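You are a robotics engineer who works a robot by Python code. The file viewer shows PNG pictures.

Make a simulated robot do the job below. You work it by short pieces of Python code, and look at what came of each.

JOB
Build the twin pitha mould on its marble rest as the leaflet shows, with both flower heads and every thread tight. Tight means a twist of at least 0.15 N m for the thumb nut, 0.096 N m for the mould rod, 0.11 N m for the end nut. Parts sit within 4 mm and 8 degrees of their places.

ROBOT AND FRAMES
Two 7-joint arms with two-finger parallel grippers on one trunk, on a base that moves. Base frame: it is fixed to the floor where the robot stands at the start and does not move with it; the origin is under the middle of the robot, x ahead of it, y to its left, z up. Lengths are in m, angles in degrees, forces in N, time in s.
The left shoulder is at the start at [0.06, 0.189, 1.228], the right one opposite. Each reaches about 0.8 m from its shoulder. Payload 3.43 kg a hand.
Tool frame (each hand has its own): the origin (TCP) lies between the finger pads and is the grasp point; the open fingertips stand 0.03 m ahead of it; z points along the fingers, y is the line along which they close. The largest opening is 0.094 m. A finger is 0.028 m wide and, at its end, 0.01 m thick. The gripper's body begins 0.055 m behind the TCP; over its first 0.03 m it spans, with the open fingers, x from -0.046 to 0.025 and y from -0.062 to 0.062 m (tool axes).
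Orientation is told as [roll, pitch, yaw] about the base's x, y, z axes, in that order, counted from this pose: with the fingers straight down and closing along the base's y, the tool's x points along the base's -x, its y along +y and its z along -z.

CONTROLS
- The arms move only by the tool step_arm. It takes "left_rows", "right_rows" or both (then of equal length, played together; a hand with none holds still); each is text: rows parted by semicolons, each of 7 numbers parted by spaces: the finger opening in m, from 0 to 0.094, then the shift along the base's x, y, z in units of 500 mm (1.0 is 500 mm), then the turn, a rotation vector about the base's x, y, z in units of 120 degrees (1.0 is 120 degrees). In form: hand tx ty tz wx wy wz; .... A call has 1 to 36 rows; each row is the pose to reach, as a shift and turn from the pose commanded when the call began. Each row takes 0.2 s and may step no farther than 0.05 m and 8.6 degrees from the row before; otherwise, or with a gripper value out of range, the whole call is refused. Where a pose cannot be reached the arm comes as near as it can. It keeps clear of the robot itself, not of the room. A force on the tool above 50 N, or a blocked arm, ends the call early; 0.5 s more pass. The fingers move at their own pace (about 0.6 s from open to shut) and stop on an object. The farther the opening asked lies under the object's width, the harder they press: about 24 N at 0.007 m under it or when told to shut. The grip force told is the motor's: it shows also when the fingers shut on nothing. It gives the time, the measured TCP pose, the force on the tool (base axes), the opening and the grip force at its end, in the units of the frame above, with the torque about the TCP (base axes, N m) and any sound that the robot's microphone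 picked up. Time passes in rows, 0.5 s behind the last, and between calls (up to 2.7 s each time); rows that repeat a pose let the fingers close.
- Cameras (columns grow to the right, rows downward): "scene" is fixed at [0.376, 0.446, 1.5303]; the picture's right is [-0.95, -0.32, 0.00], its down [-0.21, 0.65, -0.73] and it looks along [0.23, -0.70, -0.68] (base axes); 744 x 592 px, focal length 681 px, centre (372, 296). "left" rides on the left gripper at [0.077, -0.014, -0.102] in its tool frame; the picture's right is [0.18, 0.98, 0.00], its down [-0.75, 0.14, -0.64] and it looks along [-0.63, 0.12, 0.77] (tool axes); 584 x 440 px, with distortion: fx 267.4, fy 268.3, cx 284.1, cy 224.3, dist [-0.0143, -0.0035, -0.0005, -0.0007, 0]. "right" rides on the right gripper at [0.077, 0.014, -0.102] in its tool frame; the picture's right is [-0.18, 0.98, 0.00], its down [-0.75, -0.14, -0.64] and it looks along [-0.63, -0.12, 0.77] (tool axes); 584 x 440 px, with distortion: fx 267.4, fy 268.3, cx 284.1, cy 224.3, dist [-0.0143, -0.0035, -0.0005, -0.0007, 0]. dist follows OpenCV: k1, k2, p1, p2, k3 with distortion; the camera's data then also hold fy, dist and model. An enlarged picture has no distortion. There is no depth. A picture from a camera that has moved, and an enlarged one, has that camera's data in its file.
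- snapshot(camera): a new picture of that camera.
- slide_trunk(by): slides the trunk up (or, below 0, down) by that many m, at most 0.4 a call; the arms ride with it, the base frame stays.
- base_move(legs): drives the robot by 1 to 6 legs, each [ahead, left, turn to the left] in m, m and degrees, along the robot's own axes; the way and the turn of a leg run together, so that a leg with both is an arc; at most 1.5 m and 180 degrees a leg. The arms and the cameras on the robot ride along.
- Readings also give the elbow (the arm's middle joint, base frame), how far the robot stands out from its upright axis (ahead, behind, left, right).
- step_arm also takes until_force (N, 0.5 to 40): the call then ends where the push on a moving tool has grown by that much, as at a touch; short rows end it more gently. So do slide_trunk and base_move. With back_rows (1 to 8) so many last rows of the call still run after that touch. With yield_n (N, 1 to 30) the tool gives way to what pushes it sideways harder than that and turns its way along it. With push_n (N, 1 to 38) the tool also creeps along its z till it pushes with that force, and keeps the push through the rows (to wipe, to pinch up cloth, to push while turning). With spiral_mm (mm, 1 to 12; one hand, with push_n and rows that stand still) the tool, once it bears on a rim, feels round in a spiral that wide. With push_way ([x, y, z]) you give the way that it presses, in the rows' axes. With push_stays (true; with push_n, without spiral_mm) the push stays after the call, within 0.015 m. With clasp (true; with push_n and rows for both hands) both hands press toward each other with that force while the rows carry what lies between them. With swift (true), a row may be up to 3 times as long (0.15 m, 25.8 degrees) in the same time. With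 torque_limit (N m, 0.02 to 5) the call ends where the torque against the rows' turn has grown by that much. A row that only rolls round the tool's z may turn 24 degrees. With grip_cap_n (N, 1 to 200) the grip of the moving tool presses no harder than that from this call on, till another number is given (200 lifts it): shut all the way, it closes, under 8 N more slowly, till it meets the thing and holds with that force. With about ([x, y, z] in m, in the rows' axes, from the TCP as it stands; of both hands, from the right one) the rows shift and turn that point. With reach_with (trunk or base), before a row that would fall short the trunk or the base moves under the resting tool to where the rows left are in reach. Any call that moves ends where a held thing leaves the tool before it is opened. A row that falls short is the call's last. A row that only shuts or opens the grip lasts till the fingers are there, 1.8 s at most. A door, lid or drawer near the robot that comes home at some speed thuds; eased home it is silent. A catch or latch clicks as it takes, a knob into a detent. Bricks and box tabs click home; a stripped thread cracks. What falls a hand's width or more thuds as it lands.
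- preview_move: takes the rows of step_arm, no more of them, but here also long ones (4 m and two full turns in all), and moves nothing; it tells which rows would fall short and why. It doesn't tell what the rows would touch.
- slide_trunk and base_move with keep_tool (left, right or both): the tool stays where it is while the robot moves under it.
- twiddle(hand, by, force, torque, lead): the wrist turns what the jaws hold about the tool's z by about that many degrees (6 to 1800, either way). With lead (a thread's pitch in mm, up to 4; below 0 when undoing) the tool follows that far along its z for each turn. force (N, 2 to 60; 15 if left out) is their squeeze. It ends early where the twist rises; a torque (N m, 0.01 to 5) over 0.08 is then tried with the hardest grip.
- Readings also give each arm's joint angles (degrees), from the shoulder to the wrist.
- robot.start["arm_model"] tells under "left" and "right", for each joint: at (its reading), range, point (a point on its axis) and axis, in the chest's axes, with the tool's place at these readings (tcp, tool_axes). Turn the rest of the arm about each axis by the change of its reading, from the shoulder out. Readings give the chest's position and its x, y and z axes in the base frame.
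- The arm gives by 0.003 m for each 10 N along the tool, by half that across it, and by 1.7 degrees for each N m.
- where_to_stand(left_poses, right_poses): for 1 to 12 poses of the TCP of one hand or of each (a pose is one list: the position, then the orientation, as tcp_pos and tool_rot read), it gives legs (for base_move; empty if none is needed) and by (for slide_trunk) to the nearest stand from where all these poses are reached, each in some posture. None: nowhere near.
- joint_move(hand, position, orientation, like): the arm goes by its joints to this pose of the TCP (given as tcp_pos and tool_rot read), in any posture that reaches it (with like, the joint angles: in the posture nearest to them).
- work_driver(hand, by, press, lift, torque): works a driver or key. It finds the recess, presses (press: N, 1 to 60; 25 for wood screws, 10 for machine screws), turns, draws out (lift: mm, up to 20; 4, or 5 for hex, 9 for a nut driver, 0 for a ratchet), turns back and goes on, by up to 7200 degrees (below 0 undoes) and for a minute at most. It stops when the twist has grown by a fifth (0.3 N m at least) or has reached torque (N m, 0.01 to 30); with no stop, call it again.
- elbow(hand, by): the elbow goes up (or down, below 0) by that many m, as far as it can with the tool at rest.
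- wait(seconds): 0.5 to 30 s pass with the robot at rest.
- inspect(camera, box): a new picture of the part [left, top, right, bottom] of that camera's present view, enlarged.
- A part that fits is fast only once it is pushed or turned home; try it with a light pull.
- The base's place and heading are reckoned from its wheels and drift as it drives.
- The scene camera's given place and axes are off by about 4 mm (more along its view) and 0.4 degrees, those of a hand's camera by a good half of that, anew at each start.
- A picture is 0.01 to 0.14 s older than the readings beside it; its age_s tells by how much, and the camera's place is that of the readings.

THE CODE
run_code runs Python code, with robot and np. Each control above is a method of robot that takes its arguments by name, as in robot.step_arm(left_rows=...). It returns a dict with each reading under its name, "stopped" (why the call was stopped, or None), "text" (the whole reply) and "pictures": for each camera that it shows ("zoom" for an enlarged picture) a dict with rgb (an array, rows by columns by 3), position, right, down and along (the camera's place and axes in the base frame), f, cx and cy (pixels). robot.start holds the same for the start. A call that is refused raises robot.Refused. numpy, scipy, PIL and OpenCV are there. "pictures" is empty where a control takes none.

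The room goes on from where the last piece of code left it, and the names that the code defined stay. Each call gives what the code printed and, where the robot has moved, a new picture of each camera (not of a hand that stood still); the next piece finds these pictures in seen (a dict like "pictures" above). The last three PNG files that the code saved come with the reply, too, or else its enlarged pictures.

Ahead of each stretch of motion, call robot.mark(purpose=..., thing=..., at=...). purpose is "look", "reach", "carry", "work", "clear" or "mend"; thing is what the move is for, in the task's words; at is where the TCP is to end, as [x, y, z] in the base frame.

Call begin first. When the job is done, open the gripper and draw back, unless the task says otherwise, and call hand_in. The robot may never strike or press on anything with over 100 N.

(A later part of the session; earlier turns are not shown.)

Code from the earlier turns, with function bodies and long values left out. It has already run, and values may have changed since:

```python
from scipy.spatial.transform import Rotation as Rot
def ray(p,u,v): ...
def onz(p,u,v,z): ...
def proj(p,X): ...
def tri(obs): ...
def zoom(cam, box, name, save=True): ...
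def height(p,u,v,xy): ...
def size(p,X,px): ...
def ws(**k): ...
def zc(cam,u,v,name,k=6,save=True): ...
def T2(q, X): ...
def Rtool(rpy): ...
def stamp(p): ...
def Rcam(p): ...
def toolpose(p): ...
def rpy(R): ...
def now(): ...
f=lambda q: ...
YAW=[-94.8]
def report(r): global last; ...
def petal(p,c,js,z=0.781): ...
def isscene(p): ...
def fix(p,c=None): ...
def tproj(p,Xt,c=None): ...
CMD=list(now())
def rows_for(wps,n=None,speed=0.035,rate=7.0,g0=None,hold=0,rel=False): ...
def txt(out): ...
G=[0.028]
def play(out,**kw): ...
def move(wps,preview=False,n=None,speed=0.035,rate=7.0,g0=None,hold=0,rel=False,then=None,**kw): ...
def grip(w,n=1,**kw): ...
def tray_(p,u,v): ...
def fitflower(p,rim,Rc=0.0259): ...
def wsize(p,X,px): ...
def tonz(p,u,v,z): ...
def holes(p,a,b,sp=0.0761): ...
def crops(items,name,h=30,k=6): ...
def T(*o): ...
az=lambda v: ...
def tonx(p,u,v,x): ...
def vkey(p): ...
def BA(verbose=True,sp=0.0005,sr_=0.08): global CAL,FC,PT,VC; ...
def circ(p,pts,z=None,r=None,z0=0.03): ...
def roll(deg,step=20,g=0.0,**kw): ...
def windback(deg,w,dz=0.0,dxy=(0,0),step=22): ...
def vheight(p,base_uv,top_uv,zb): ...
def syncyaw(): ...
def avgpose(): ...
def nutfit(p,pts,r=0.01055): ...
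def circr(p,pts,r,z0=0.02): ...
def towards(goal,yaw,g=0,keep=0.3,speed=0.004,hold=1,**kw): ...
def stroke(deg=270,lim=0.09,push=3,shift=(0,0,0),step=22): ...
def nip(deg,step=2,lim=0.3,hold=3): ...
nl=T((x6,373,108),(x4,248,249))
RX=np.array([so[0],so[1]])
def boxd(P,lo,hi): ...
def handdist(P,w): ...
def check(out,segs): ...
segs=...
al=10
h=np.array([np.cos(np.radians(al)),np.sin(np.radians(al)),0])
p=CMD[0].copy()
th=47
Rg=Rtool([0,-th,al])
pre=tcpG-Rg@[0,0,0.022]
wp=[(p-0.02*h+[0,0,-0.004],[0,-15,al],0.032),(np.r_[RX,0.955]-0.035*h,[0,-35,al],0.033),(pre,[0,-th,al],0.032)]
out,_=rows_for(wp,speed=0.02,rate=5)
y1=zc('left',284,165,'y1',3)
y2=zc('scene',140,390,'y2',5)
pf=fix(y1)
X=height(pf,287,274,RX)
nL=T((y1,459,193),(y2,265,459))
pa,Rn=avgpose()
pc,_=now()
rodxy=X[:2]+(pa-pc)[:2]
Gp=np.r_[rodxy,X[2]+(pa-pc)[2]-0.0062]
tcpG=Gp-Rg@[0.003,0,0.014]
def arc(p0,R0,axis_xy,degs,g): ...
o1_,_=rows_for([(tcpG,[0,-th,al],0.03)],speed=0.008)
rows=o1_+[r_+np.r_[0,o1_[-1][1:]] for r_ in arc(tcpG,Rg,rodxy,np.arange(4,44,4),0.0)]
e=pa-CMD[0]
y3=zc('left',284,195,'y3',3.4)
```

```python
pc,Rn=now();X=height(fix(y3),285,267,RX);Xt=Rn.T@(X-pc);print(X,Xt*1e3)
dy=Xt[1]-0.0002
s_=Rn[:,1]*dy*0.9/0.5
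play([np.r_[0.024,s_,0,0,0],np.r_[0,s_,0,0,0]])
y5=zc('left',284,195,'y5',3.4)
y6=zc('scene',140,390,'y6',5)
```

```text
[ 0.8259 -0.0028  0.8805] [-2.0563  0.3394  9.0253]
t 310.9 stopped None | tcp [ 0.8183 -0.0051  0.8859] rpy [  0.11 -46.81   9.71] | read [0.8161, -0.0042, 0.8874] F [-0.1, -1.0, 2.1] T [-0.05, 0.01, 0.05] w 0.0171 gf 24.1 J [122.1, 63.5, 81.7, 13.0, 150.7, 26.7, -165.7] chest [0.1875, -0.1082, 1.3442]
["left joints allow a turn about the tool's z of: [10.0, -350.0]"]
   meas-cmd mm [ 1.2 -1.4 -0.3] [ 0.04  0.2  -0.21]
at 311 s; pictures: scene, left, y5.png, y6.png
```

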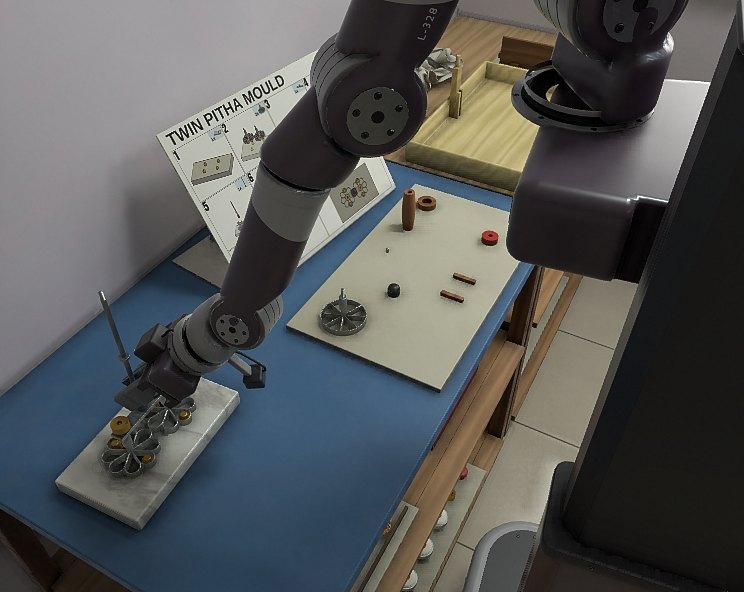

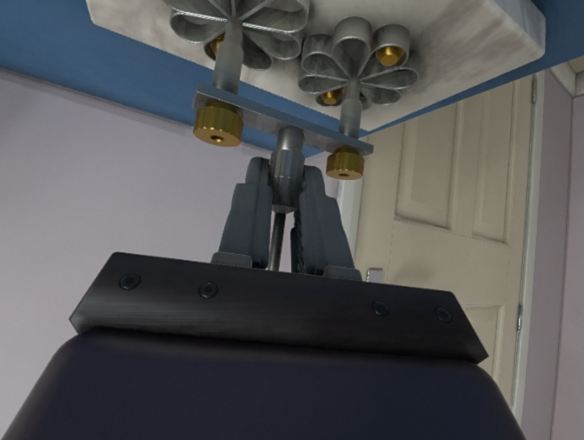

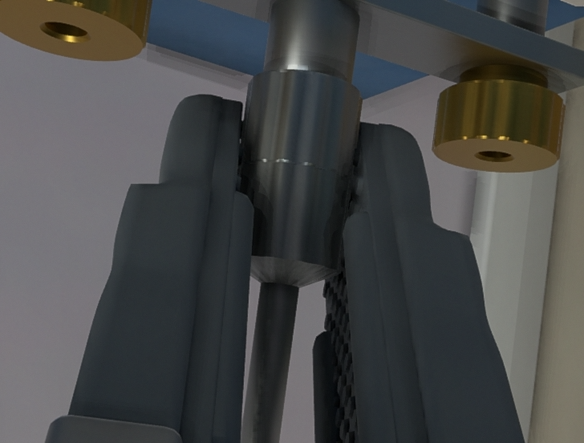

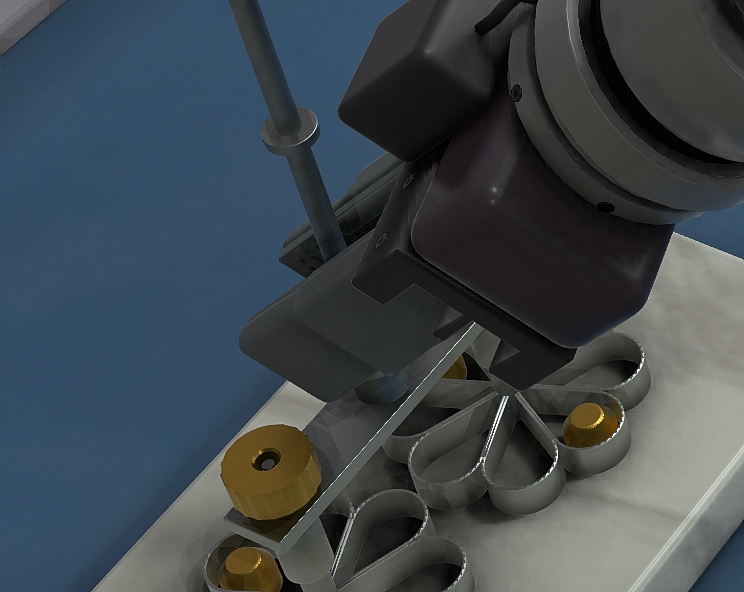

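```python
pa,Rn=avgpose();ab=np.r_[X[:2]-pc[:2],-0.01];print(ab)
robot.mark(purpose="work", thing="mould rod", at=[float(x) for x in pa])
rows=[np.r_[0,0,0,0,0,0,-a/120] for a in np.arange(1.25,20.1,1.25)]
r=robot.step_arm(left_rows=txt(rows),about=[float(x) for x in ab],torque_limit=0.14)
report(r);CMD[:]=avgpose()
y7=zc('left',284,195,'y7',3.4)
y8=zc('scene',140,390,'y8',5)
```

```text
[ 0.0078  0.0017 -0.01  ]
t 314.3 stopped stopped in row 9 (left hand): the torque grew by the amount asked; the commanded pose is now the measured one | tcp [ 0.8161 -0.0021  0.8852] rpy [  0.12 -46.87  -0.32] | read [0.8162, -0.0028, 0.8846] F [-0.1, 0.9, 0.1] T [-0.04, -0.02, 0.03] w 0.0171 gf 24.2 J [126.4, 64.9, 75.2, 19.0, 131.1, 30.8, -158.6] chest [0.188, -0.1079, 1.3441]
["left joints allow a turn about the tool's z of: [20.0, -350.0]", 'stopped in row 9 (left hand): the torque grew by the amount asked; the commanded pose is now the measured one']
at 314 s; pictures: scene, left, y7.png, y8.png
```

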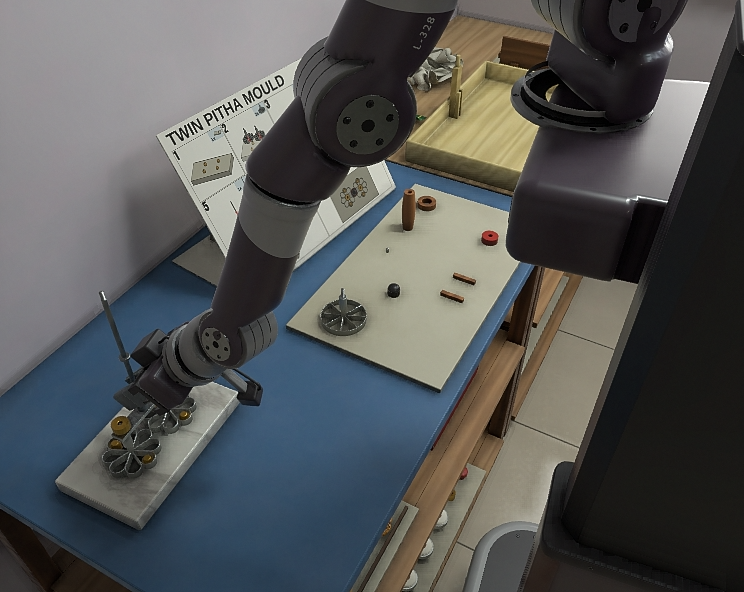

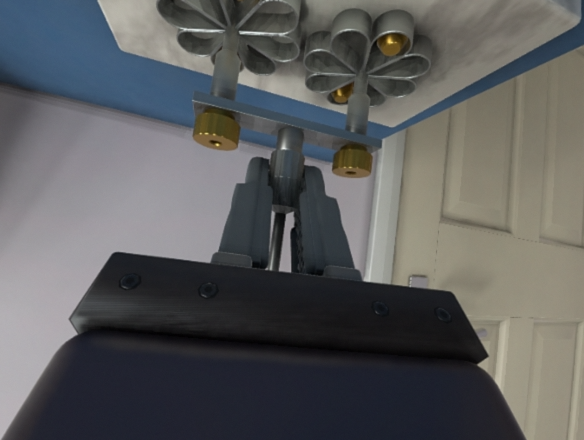

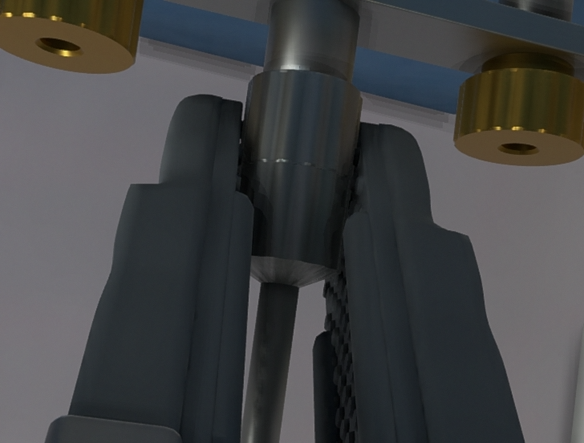

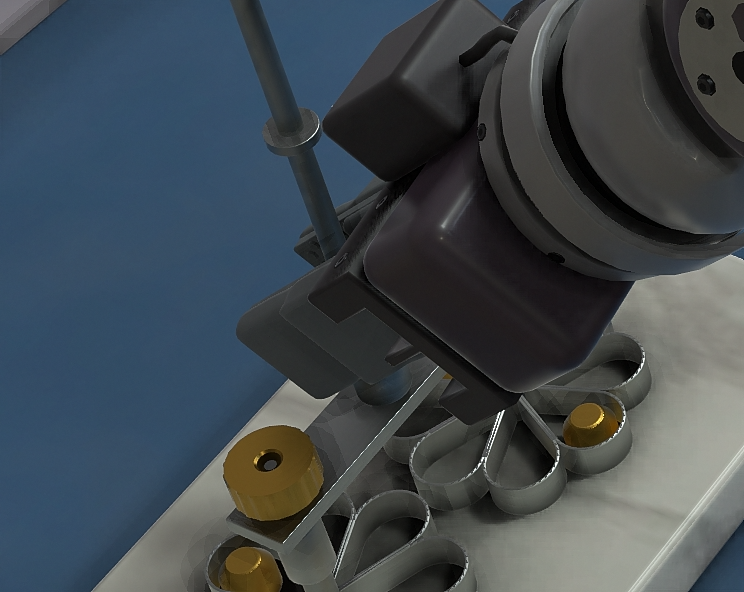

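```python
pc,Rn=now();ab=Rn@Xt;ab[2]=-0.01
rows=[np.r_[0,0,0,0,0,0,-a/120] for a in np.arange(0.6,6.1,0.6)]
r=robot.step_arm(left_rows=txt(rows),about=[float(x) for x in ab],torque_limit=0.13)
report(r);CMD[:]=avgpose()
y9=zc('left',284,195,'y9',3.4)
y10=zc('scene',140,390,'y10',5)
```

```text
t 315.6 stopped stopped in row 4 (left hand): the torque grew by the amount asked; the commanded pose is now the measured one | tcp [ 0.8176 -0.0027  0.8859] rpy [  0.13 -46.84  -1.63] | read [0.8163, -0.0026, 0.8846] F [-1.0, 0.4, 0.7] T [0.03, -0.01, -0.02] w 0.0171 gf 23.4 J [126.9, 65.3, 74.1, 19.7, 128.6, 31.2, -157.7] chest [0.1878, -0.1079, 1.3441]
["left joints allow a turn about the tool's z of: [20.0, -350.0]", 'stopped in row 4 (left hand): the torque grew by the amount asked; the commanded pose is now the measured one']
at 316 s; pictures: scene, y9.png, y10.png
```

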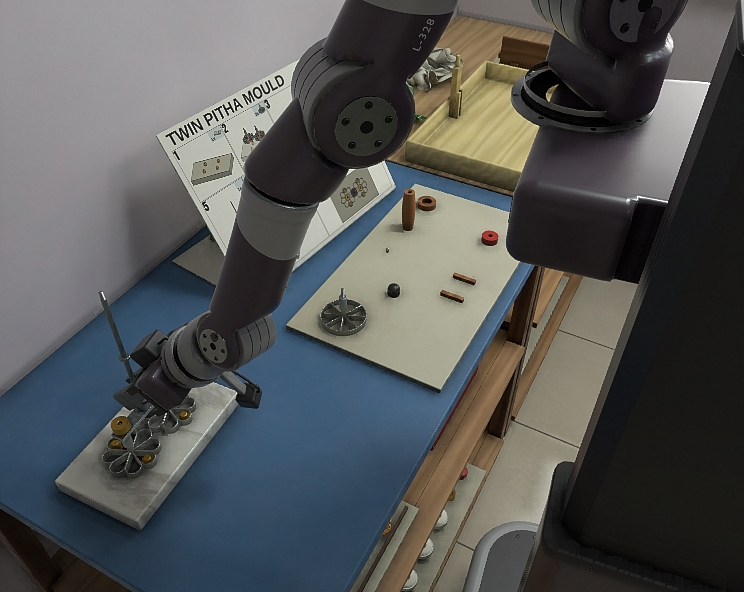

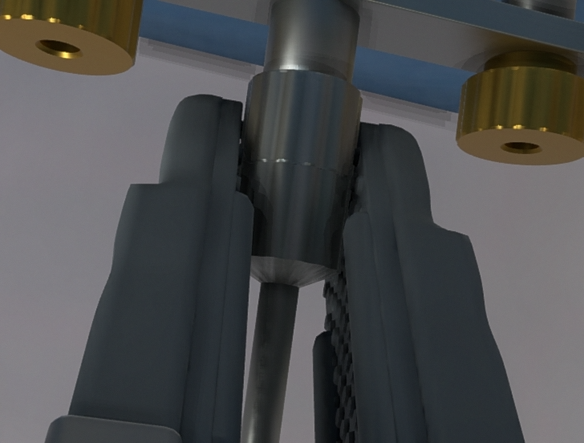

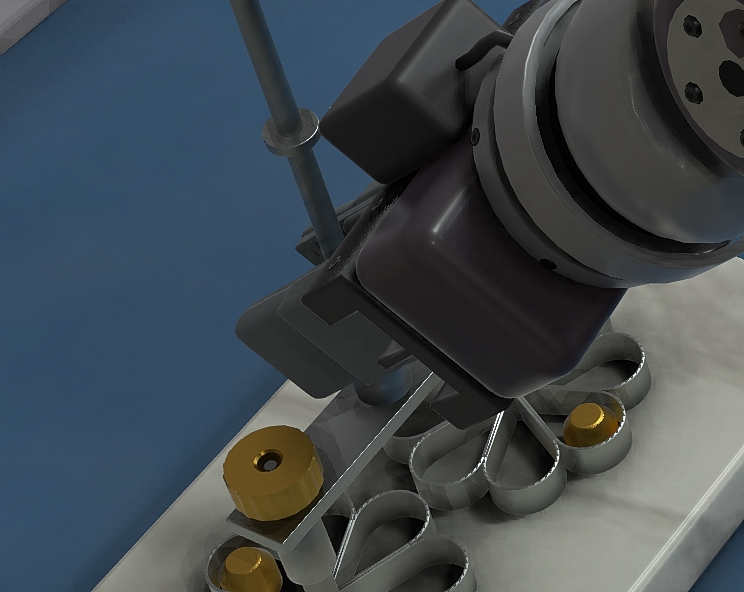

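```python
YAW[0]=rpy(CMD[1])[2];G[0]=0.0
p=CMD[0].copy();R_=CMD[1].copy();e=rpy(R_)
robot.mark(purpose="clear", thing="mould rod", at=[float(x) for x in p-R_[:,2]*0.06])
grip(0.03)
rd=PT['red'].copy();print(rd)
robot.mark(purpose="reach", thing="red collar", at=[float(rd[0]),float(rd[1]),0.805])
wp=[(p-R_[:,2]*0.04,e,0.032),(p-R_[:,2]*0.085+[0,-0.01,0],[0,-40,-6],0.04),([0.68,-0.12,0.96],[0,-18,-22],0.046),([0.58,-0.33,0.95],[0,0,-10],0.046),([rd[0]+0.01,rd[1]+0.04,0.885],32,0.046),([rd[0],rd[1],0.84],40,0.046)]
out,_=rows_for(wp);check(out,segs)
move(wp,preview=True)
```

```text
t 316.1 stopped None | tcp [ 0.818  -0.0029  0.8863] rpy [ -0.09 -46.9   -1.52] | read [0.8166, -0.0036, 0.8854] F [0.3, -0.2, 0.5] T [0.02, -0.02, 0.0] w 0.0301 gf 0.0 J [126.8, 65.3, 74.1, 19.7, 128.7, 31.1, -157.6] chest [0.1879, -0.1079, 1.3441]
["left joints allow a turn about the tool's z of: [20.0, -350.0]"]
   meas-cmd mm [ 1.1 -0.3  1.1] [-0.15 -0.06 -0.05]
[ 0.4577 -0.5564  0.7817]
{'body': np.float64(31.8), 'block': np.float64(21.0), 'cam': np.float64(90.7), 'wrist': np.float64(52.7), 'fing': np.float64(5.3)}
24 rows: left hand would fall short: row 3, 4, 22, 23, 24 (row 3: joint 1 at its end (1 is at the shoulder); short by 0.018 m and 1.0 degrees; another posture of the arm reaches the last pose; with reach_with the robot looks for a place from which the rows are in reach)
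at 316 s; pictures: scene, left
```

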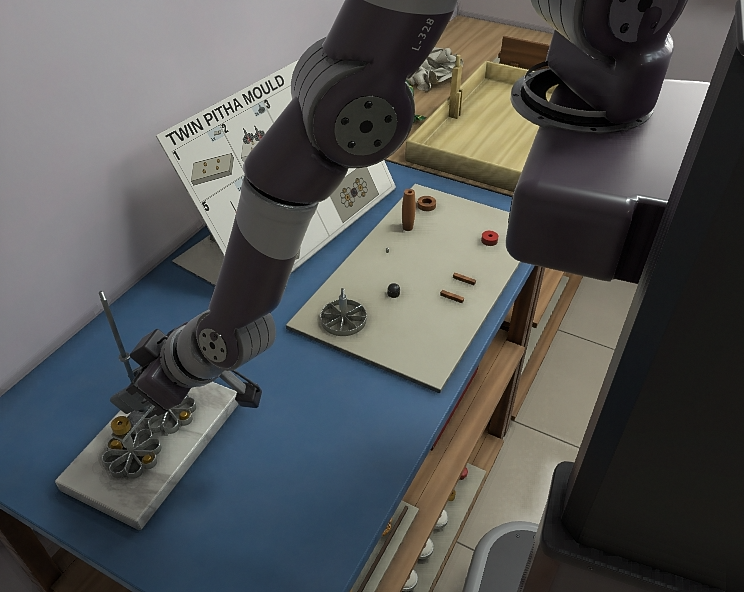

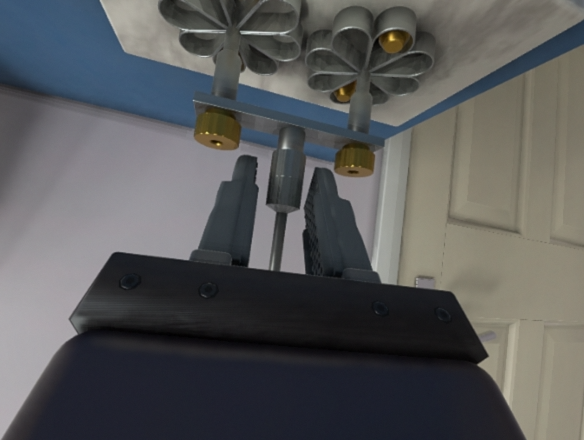

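```python
def cand(k):
    if k==0: return [(p-R_[:,2]*0.03+[0,-0.002,0],[0,-43,4],0.032),([0.775,-0.015,0.94],[0,-25,8],0.04),([0.76,-0.05,0.96],[0,0,10],0.046),([0.60,-0.33,0.95],[0,0,20],0.046),([rd[0]+0.01,rd[1]+0.04,0.885],37,0.046),([rd[0],rd[1],0.84],40,0.046)]
    if k==1: return [(p-R_[:,2]*0.03+[0,-0.002,0],[0,-43,2],0.032),([0.775,-0.012,0.94],[0,-22,-3],0.04),([0.765,-0.04,0.96],[0,0,-3],0.046),([0.64,-0.33,0.95],[0,0,15],0.046),([rd[0]+0.01,rd[1]+0.04,0.885],37,0.046),([rd[0],rd[1],0.84],40,0.046)]
for k in range(2):
    out,_=rows_for(cand(k),speed=0.03,rate=6);check(out,segs);move(cand(k),speed=0.03,rate=6,preview=True)
```

```text
{'body': np.float64(30.7), 'block': np.float64(19.8), 'cam': np.float64(89.9), 'wrist': np.float64(35.7), 'fing': np.float64(5.2)}
31 rows: every row is in reach
{'body': np.float64(30.0), 'block': np.float64(14.9), 'cam': np.float64(90.4), 'wrist': np.float64(28.6), 'fing': np.float64(5.1)}
31 rows: every row is in reach
at 316 s; pictures: scene
```

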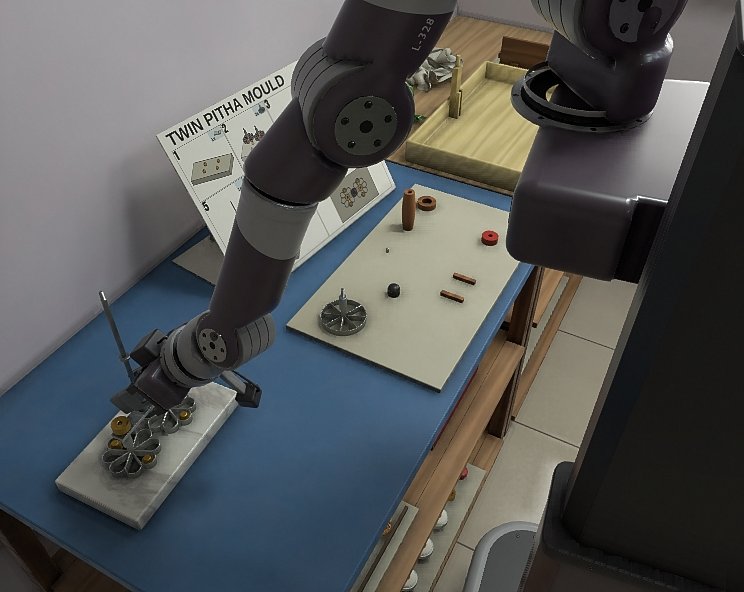

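```python
wp=cand(0);wp[1]=([0.769,-0.015,0.94],[0,-26,8],0.04);wp[2]=([0.75,-0.055,0.96],[0,0,10],0.046)
out,_=rows_for(wp,speed=0.03,rate=6);check(out,segs)
pv=robot.preview_move(left_rows=txt(out))['text'];print(pv)
if 'every row' in pv:
    move(wp,speed=0.03,rate=6,hold=2);syncyaw()
    z1=zc('left',284,150,'z1',3.6)
    z2=zc('scene',120,345,'z2',4.5)
```

```text
{'body': np.float64(30.7), 'block': np.float64(19.8), 'cam': np.float64(89.8), 'wrist': np.float64(44.3), 'fing': np.float64(5.3)}
every row is in reach
t 324.7 stopped None | tcp [ 0.4577 -0.5571  0.839 ] rpy [ 0.11 -0.05 39.93] | read [0.4569, -0.5583, 0.8401] F [-0.1, -0.1, -0.4] T [0.03, -0.01, 0.0] w 0.0462 gf 0.1 J [17.9, 76.5, 28.4, 64.9, 0.7, 10.2, 116.0] chest [0.1862, -0.1115, 1.3423]
["left joints allow a turn about the tool's z of: [290.0, -50.0]"]
   meas-cmd mm [ 0.1 -0.7 -1. ] [ 0.12  0.03 -0.07]
at 325 s; pictures: scene, left, z1.png, z2.png
```

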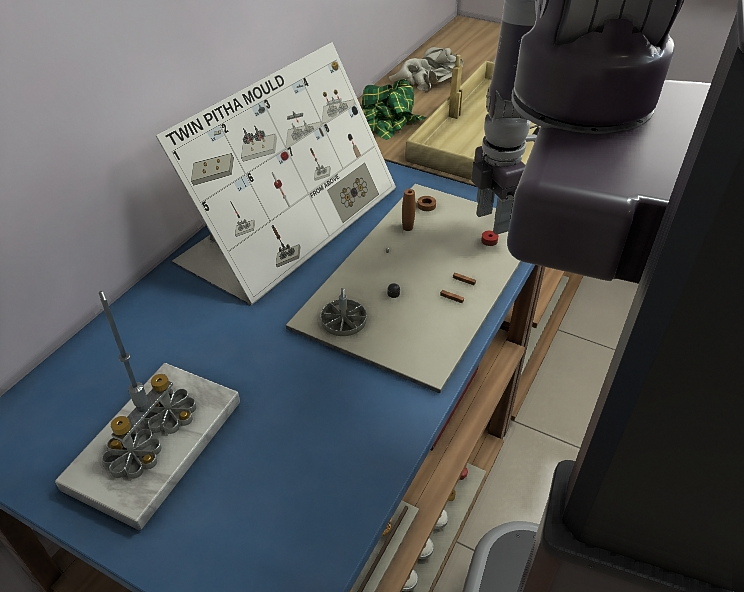

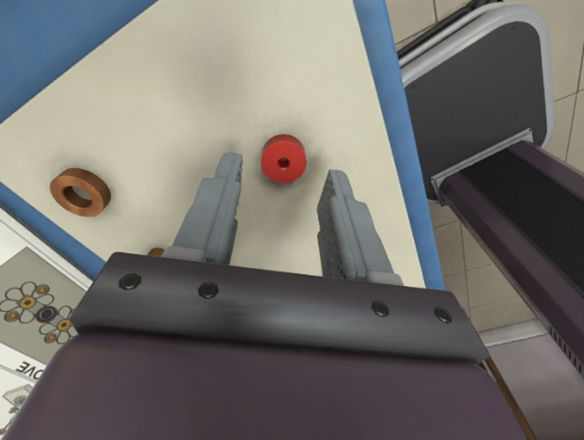

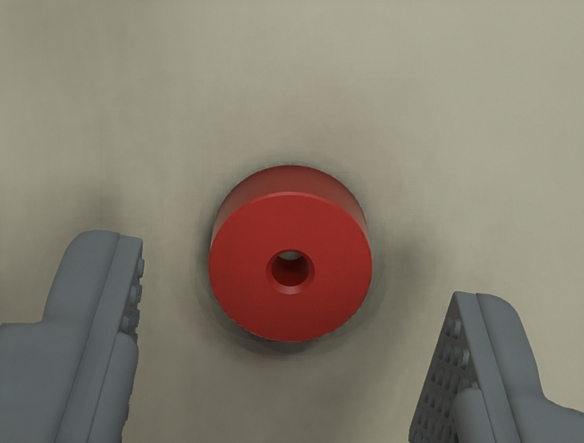

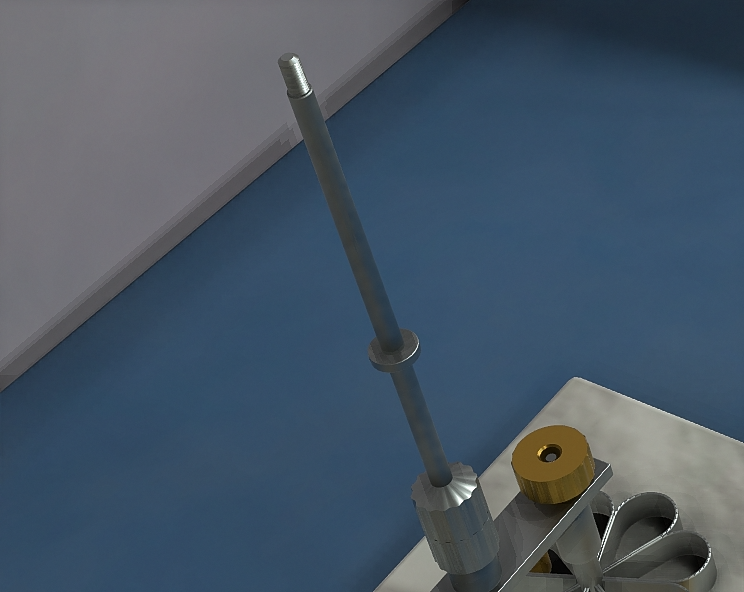

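```python
pa,R_=avgpose();zn=pa[2]-PT['red'][2]
c=tonz(z1,290.5,271.5,zn);print(c*1e3)
circr(z1,[(209,267),(372,267),(290,191),(290,342),(233,212),(348,212),(233,320),(348,320)],0.015,0.057)
goal=pa+R_@[c[0],c[1],0];goal[2]=PT['red'][2]+0.0225
move([(np.r_[goal[:2],0.82],40,0.042),(goal,40,0.04)],speed=0.009,hold=1)
z3=zc('left',284,182,'z3',4.5)
```

```text
[-1.7699  1.1171 57.8497]
circle [-1.2   1.01 57.14] rms 0.08
t 326.6 stopped None | tcp [ 0.46   -0.556   0.8053] rpy [ 0.14 -0.16 39.94] | read [0.4578, -0.5559, 0.804] F [-0.1, 0.0, 0.3] T [-0.05, -0.01, 0.05] w 0.0404 gf 0.1 J [18.0, 84.4, 26.2, 58.3, -0.1, 11.2, 116.7] chest [0.1862, -0.1115, 1.3423]
["left joints allow a turn about the tool's z of: [290.0, -50.0]"]
   meas-cmd mm [ 2.1 -0.3  1.1] [ 0.21 -0.03 -0.06]
at 327 s; pictures: scene, left, z3.png
```

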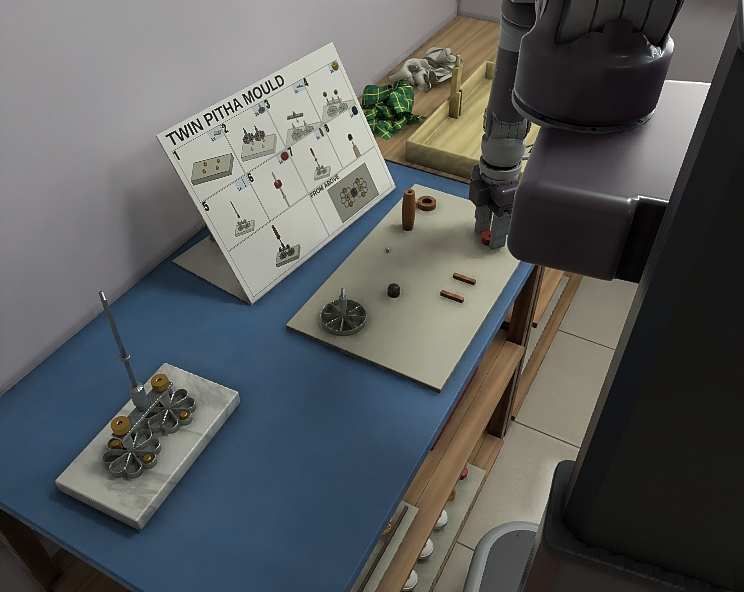

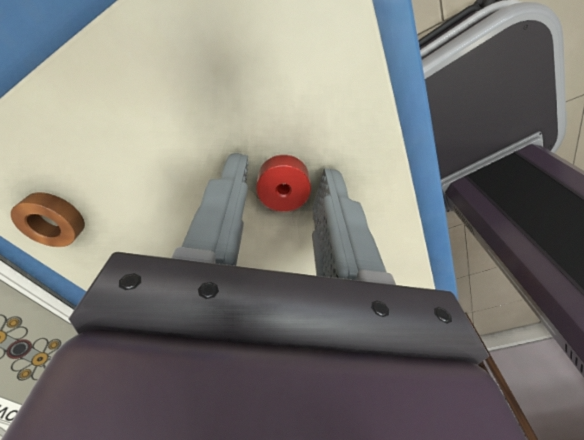

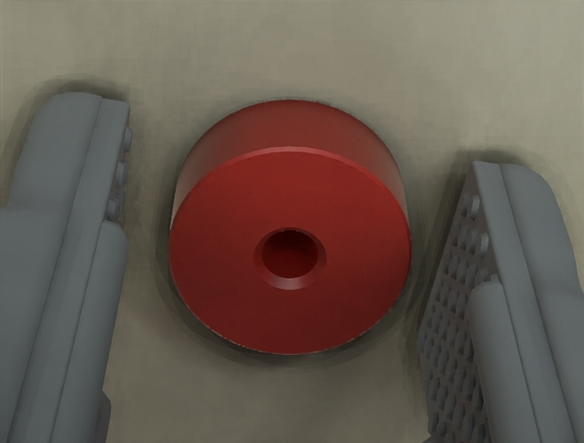

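```python
c=circr(z3,[(169,250),(412,250),(290,146),(290,354),(205,176),(376,176),(205,323),(376,324)],0.015,0.023)
assert abs(c[0])<0.002 and abs(c[1])<0.002
grip(0.0)
rt=height(fix(z2),288,58,RX+[-0.0003,-0.0005]);print('rod tip',rt)
robot.mark(purpose="carry", thing="red collar", at=[float(rt[0]),float(rt[1]),0.992])
p=CMD[0].copy()
wp=[([p[0]+0.002,p[1]+0.002,0.84],40,0),([0.53,-0.47,0.95],56,0),([0.67,-0.24,1.075],95,0),([rt[0]-0.035,rt[1]-0.045,1.115],131,0),([rt[0],rt[1],1.10],137,0)]
move(wp,preview=True)
move(wp,hold=3)
A1=zc('left',284,170,'A1',4.5)
A2=zc('scene',92,275,'A2',6)
```

```text
circle [ 0.21  0.83 23.05] rms 0.03
t 327.1 stopped None | tcp [ 0.4605 -0.5556  0.8054] rpy [ 0.18 -0.21 39.95] | read [0.4582, -0.5555, 0.8041] F [-0.1, -0.1, 0.2] T [0.06, 0.0, 0.03] w 0.0286 gf 23.8 J [18.1, 84.4, 26.2, 58.4, -0.2, 11.2, 116.8] chest [0.1863, -0.1115, 1.3423]
["left joints allow a turn about the tool's z of: [290.0, -50.0]"]
   meas-cmd mm [2.5 0.1 1.2] [ 0.27 -0.05 -0.05]
rod tip [ 0.825  -0.0028  1.0399]
24 rows: every row is in reach
t 333.2 stopped None | tcp [ 0.8259 -0.0017  1.1008] rpy [  0.31  -0.2  136.79] | read [0.826, -0.0028, 1.1009] F [0.6, -0.5, 0.5] T [0.02, 0.02, 0.0] w 0.0286 gf 24.4 J [116.5, 46.8, 22.1, 66.9, 0.0, 44.4, 115.0] chest [0.1889, -0.1092, 1.3428]
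["left joints allow a turn about the tool's z of: [280.0, -50.0]"]
   meas-cmd mm [0.9 1.1 0.8] [-0.08  0.36 -0.21]
at 333 s; pictures: scene, left, A1.png, A2.png
```

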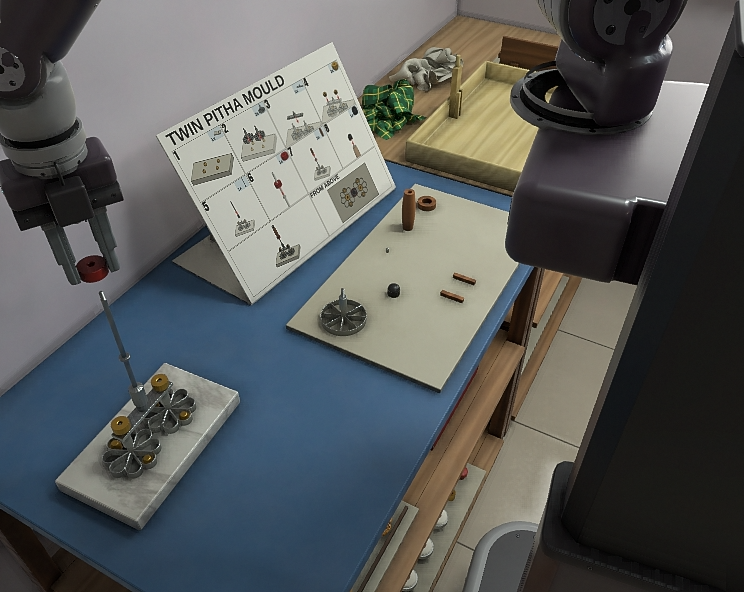

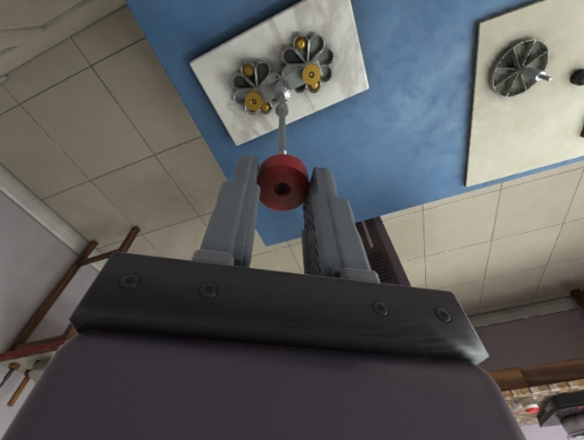

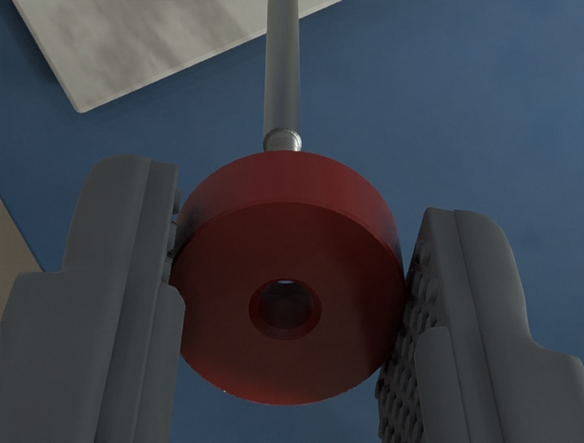

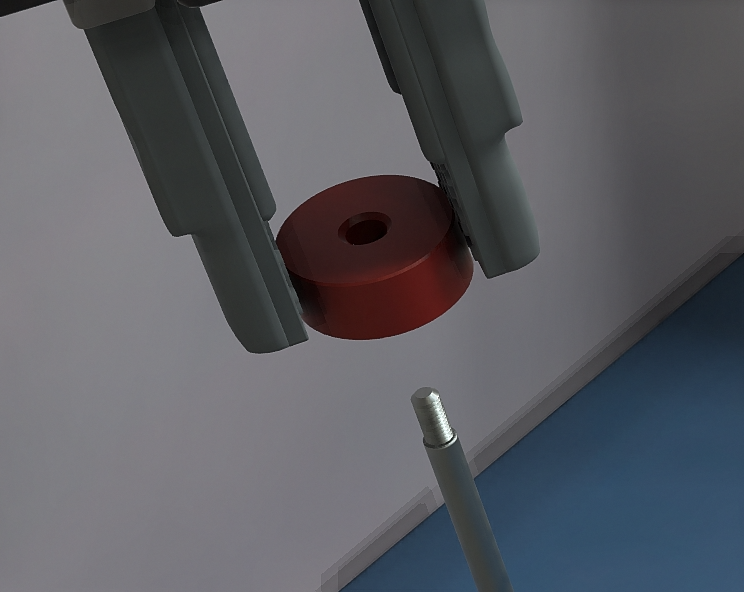

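```python
crops([(A1,285,309),(A1,282,140),(A2,364,228),(A2,432,418)],'cr',h=44,k=3)
hh=T((A1,285.5,309),(A2,364,228.5));shd=T((A1,282.5,145.5),(A2,440,439));print((shd-hh)*1e3)
print(height(fix(A2),424,393,shd[:2]))
A3=zc('left',284,110,'A3',4.5)
```

```text
[ 0.8257 -0.0027  1.0783] [0.65, 0.65]
    [ 0.8249 -0.0016  1.0297] [0.6, 0.6]
[ -0.8143   1.0928 -48.6097]
[ 0.8243 -0.0021  1.0409]
at 333 s; pictures: cr.png, A3.png
```

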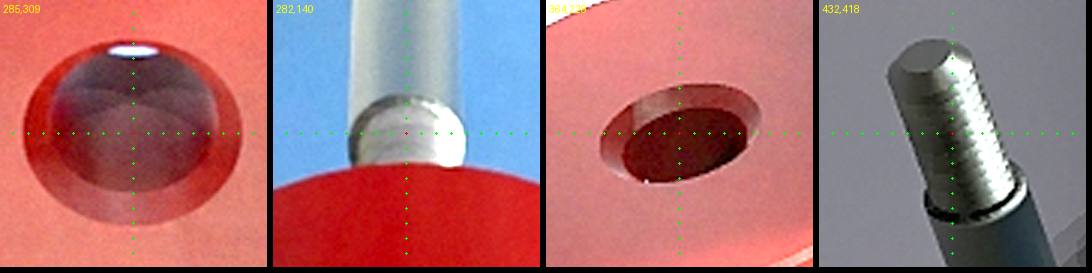

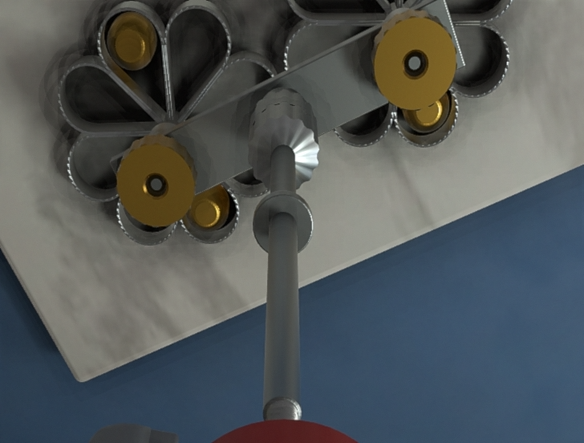

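```python
shd=T((A1,282.5,146.3),(A2,439.7,437.3));d=shd-hh;print(d*1e3)
pa,_=avgpose();goal=pa+np.r_[d[:2],-0.020]
towards(goal,137)
A4=zc('left',284,150,'A4',4)
A5=zc('scene',92,275,'A5',6)
```

```text
[ 0.8249 -0.0017  1.03  ] [0.63, 0.63]
[ -0.8037   1.0503 -48.2468]
t 334.7 stopped None | tcp [ 0.823  -0.0002  1.0804] rpy [  0.34  -0.17 136.9 ] | read [0.8239, -0.002, 1.0814] F [-0.1, 0.9, 0.1] T [-0.03, -0.01, -0.01] w 0.0286 gf 23.9 J [116.8, 49.0, 22.7, 66.0, 0.0, 42.6, 114.7] chest [0.189, -0.1092, 1.3428]
["left joints allow a turn about the tool's z of: [280.0, -50.0]"]
   meas-cmd mm [-1.8  1.2 -0.2] [-0.13  0.36 -0.1 ]
at 335 s; pictures: scene, left, A4.png, A5.png
```

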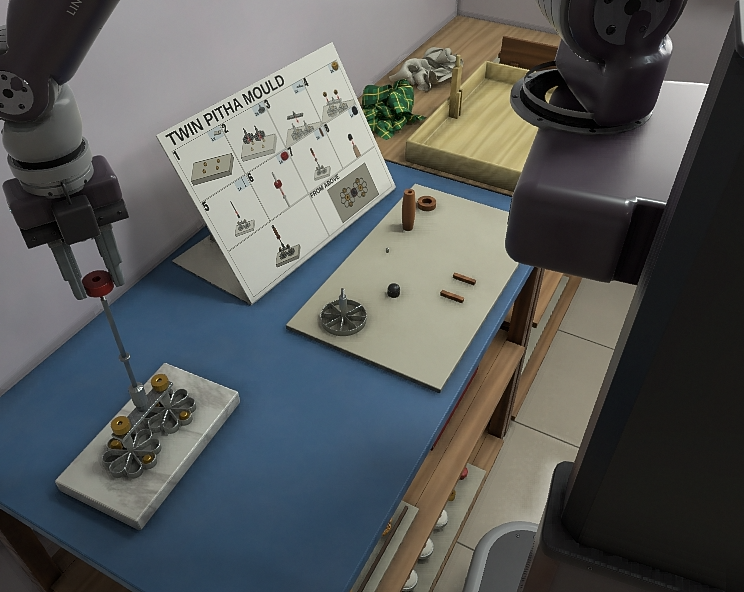

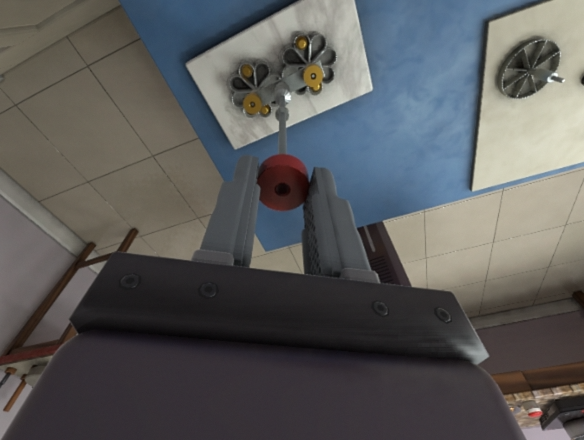

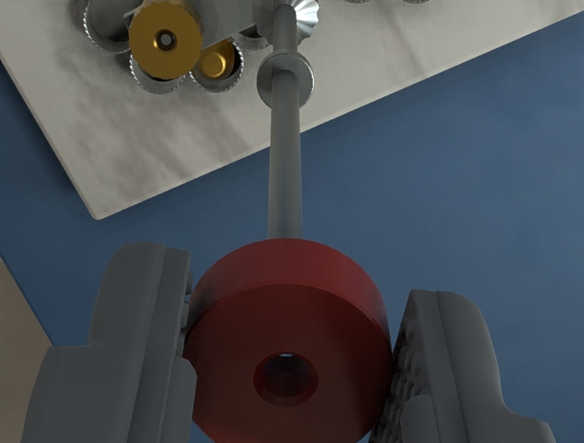

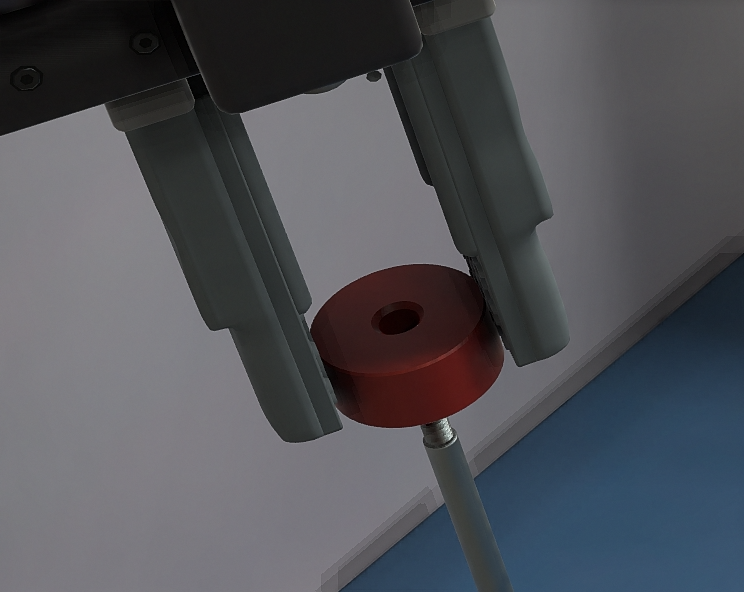

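```python
h2=T((A4,286,379),(A5,397.5,318));ra1=T((A3,283,225),(z2,394,348));ra2=T((A4,285,82),(z2,394,348))
d=(shd-ra1)-(h2-ra2);print(d*1e3,ra1)
if np.linalg.norm(d[:2])<0.002:
    p=CMD[0].copy();dd=d[:2]*0.7
    r=move([(p+np.r_[dd,-0.003],137,0),(p+np.r_[dd,-0.036],137,0)],speed=0.003,until_force=3)
    A6=zc('left',284,170,'A6',4)
    A7=zc('scene',100,300,'A7',5)
```

```text
[ 0.8239 -0.0015  1.0594] [0.28, 0.28]
    [ 0.825  -0.0018  0.9377] [0.61, 0.61]
    [ 0.8245 -0.0018  0.9381] [0.22, 0.22]
[  0.4996  -0.1862 -28.9139] [ 0.825  -0.0018  0.9377]
t 337.9 stopped None | tcp [0.8258 0.0008 1.0439] rpy [  0.24  -0.12 136.78] | read [0.8248, -0.0001, 1.0443] F [0.2, -0.2, -1.0] T [0.01, 0.01, 0.01] w 0.0286 gf 23.9 J [116.7, 54.1, 23.1, 63.1, 0.0, 40.0, 114.7] chest [0.1889, -0.1093, 1.3428]
["left joints allow a turn about the tool's z of: [280.0, -50.0]"]
   meas-cmd mm [ 0.6  2.3 -0.7] [-0.09  0.26 -0.22]
at 338 s; pictures: scene, left, A6.png, A7.png
```

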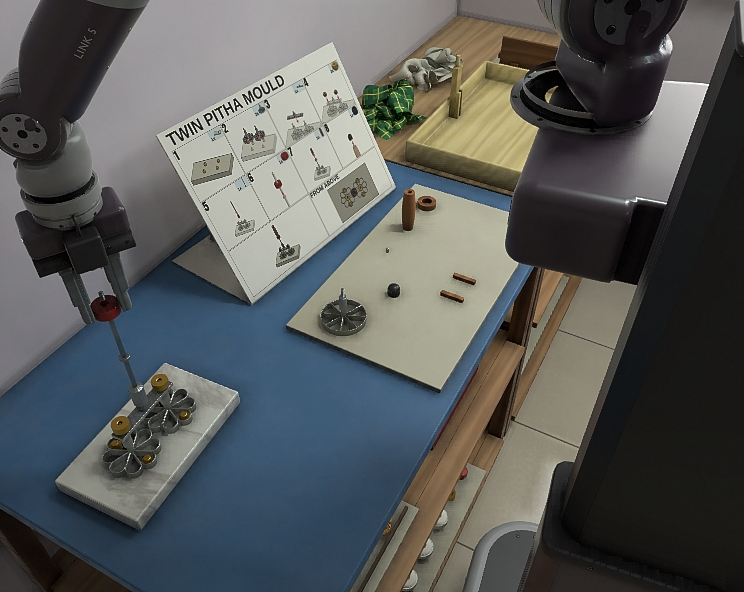

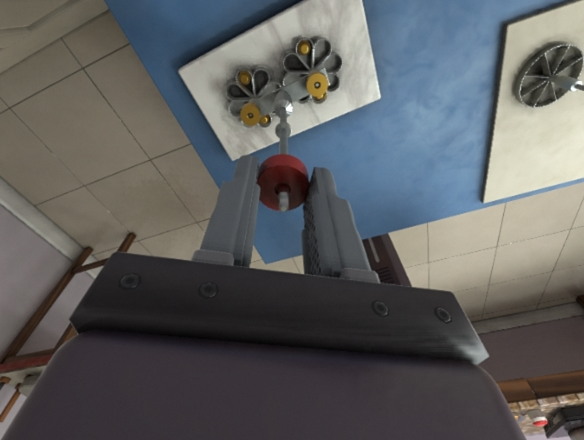

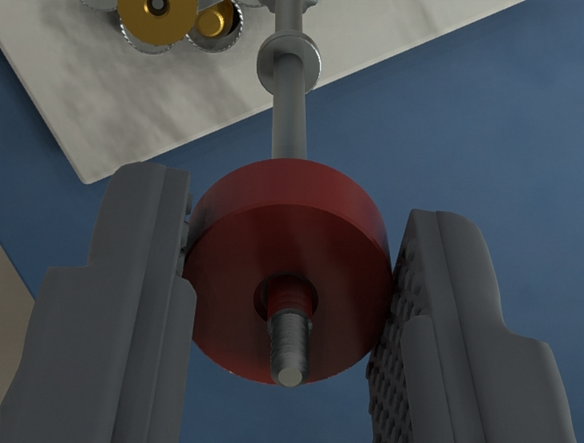

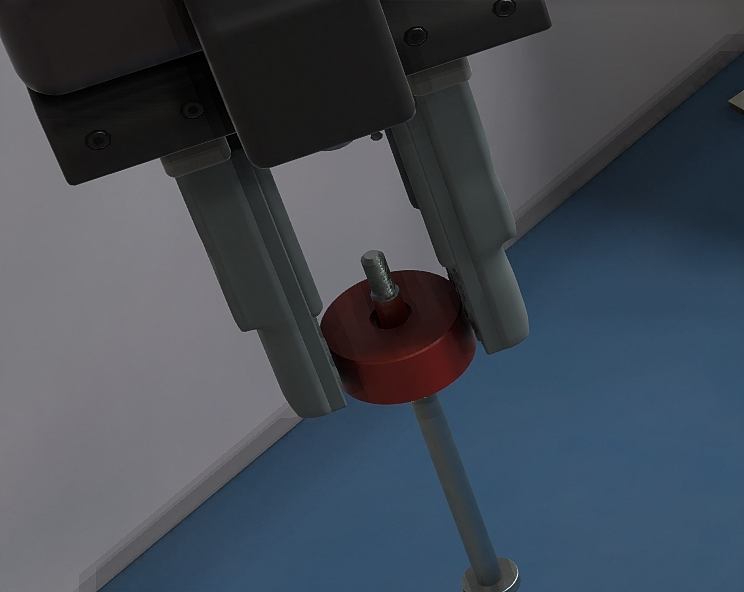

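```python
tp=T((A6,290,377),(A7,371,256));pc,Rn=now();tz=(Rn.T@(tp-pc))[2];print(tz)
p=CMD[0].copy()
r=move([(p+[-0.0002,-0.0010,-0.02],137,0),(p+[-0.0002,-0.0012,-(tz+0.049)],137,0)],speed=0.005,until_force=3)
A8=zc('scene',115,335,'A8',4.5)
```

```text
[ 0.8256 -0.0013  1.0403] [1.04, 1.04]
0.00358815517051331
t 340.8 stopped None | tcp [ 0.8242 -0.0019  0.9921] rpy [ -0.02   0.02 136.91] | read [0.8256, -0.0022, 0.9906] F [0.2, -0.2, -0.6] T [0.02, 0.01, 0.01] w 0.0286 gf 23.8 J [116.6, 61.6, 23.6, 58.7, 0.0, 36.0, 114.9] chest [0.189, -0.1092, 1.3428]
["left joints allow a turn about the tool's z of: [280.0, -50.0]"]
   meas-cmd mm [-0.8  0.8  0.1] [-0.   -0.03 -0.09]
at 341 s; pictures: scene, left, A8.png
```

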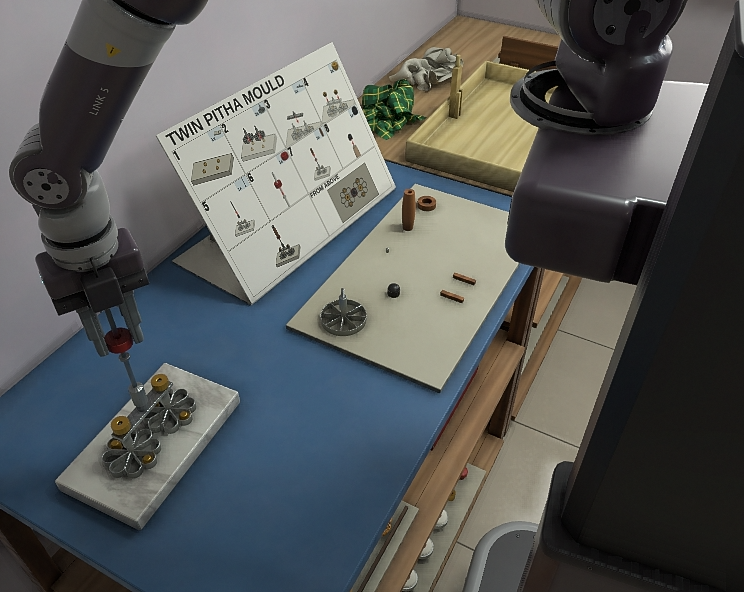

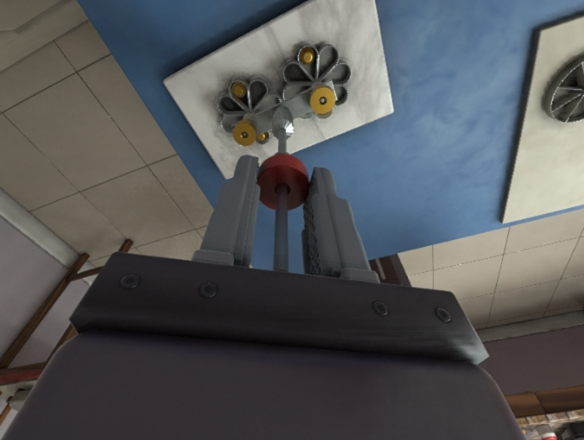

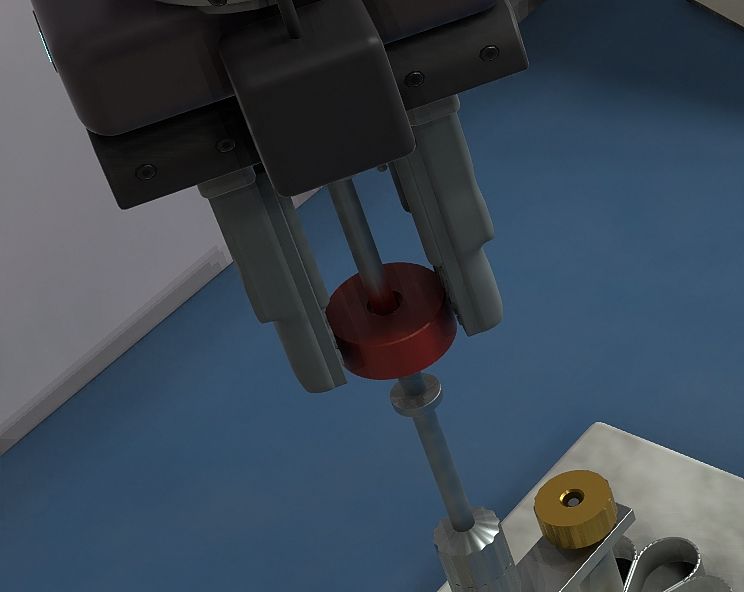

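```python
p=CMD[0].copy()
robot.mark(purpose="clear", thing="red collar", at=[float(p[0]),float(p[1]),1.09])
grip(0.04)
A9=zc('scene',115,335,'A9',4.5)
ht=PT['htop'].copy()
robot.mark(purpose="reach", thing="wooden handle", at=[float(ht[0]),float(ht[1]),0.829])
wp=[([p[0],p[1],1.055],137,0.042),([p[0]-0.012,p[1]-0.014,1.10],135,0.042),([p[0]-0.07,p[1]-0.09,1.10],122,0.042),([0.65,-0.36,1.0],82,0.04),([ht[0]+0.003,ht[1]+0.02,0.925],62,0.04),([ht[0],ht[1],0.893],60,0.04)]
segs=[(np.r_[0.825,-0.002,0.95],np.r_[0.825,-0.002,1.041],0.003)]
out,_=rows_for(wp);check(out,segs)
move(wp,preview=True)
move(wp,hold=2)
B1=zc('left',284,150,'B1',3.6)
B2=zc('scene',115,335,'B2',4.5)
```

```text
t 341.4 stopped None | tcp [ 0.8239 -0.0017  0.9921] rpy [  0.03   0.01 136.91] | read [0.8253, -0.0021, 0.9906] F [0.2, -0.1, 0.2] T [-0.01, -0.01, 0.02] w 0.0398 gf 0.0 J [116.7, 61.6, 23.6, 58.7, 0.0, 36.1, 114.8] chest [0.189, -0.1092, 1.3428]
["left joints allow a turn about the tool's z of: [280.0, -50.0]"]
   meas-cmd mm [-1.1  1.   0.1] [-0.02  0.01 -0.09]
{'body': np.float64(10.5), 'block': np.float64(22.6), 'cam': np.float64(50.1), 'wrist': np.float64(50.5), 'fing': np.float64(16.7)}
23 rows: every row is in reach
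t 347.2 stopped None | tcp [ 0.6092 -0.5547  0.8938] rpy [-0.14 -0.17 60.24] | read [0.6094, -0.5533, 0.8947] F [-0.2, 0.3, 0.3] T [0.02, 0.03, -0.01] w 0.0407 gf 0.1 J [37.6, 69.8, 29.9, 57.0, -0.4, 23.1, 117.7] chest [0.1877, -0.1119, 1.3424]
["left joints allow a turn about the tool's z of: [290.0, -50.0]"]
   meas-cmd mm [ 0.2 -1.   0.8] [ 0.07 -0.21  0.24]
at 347 s; pictures: scene, left, A9.png, B1.png, B2.png
```

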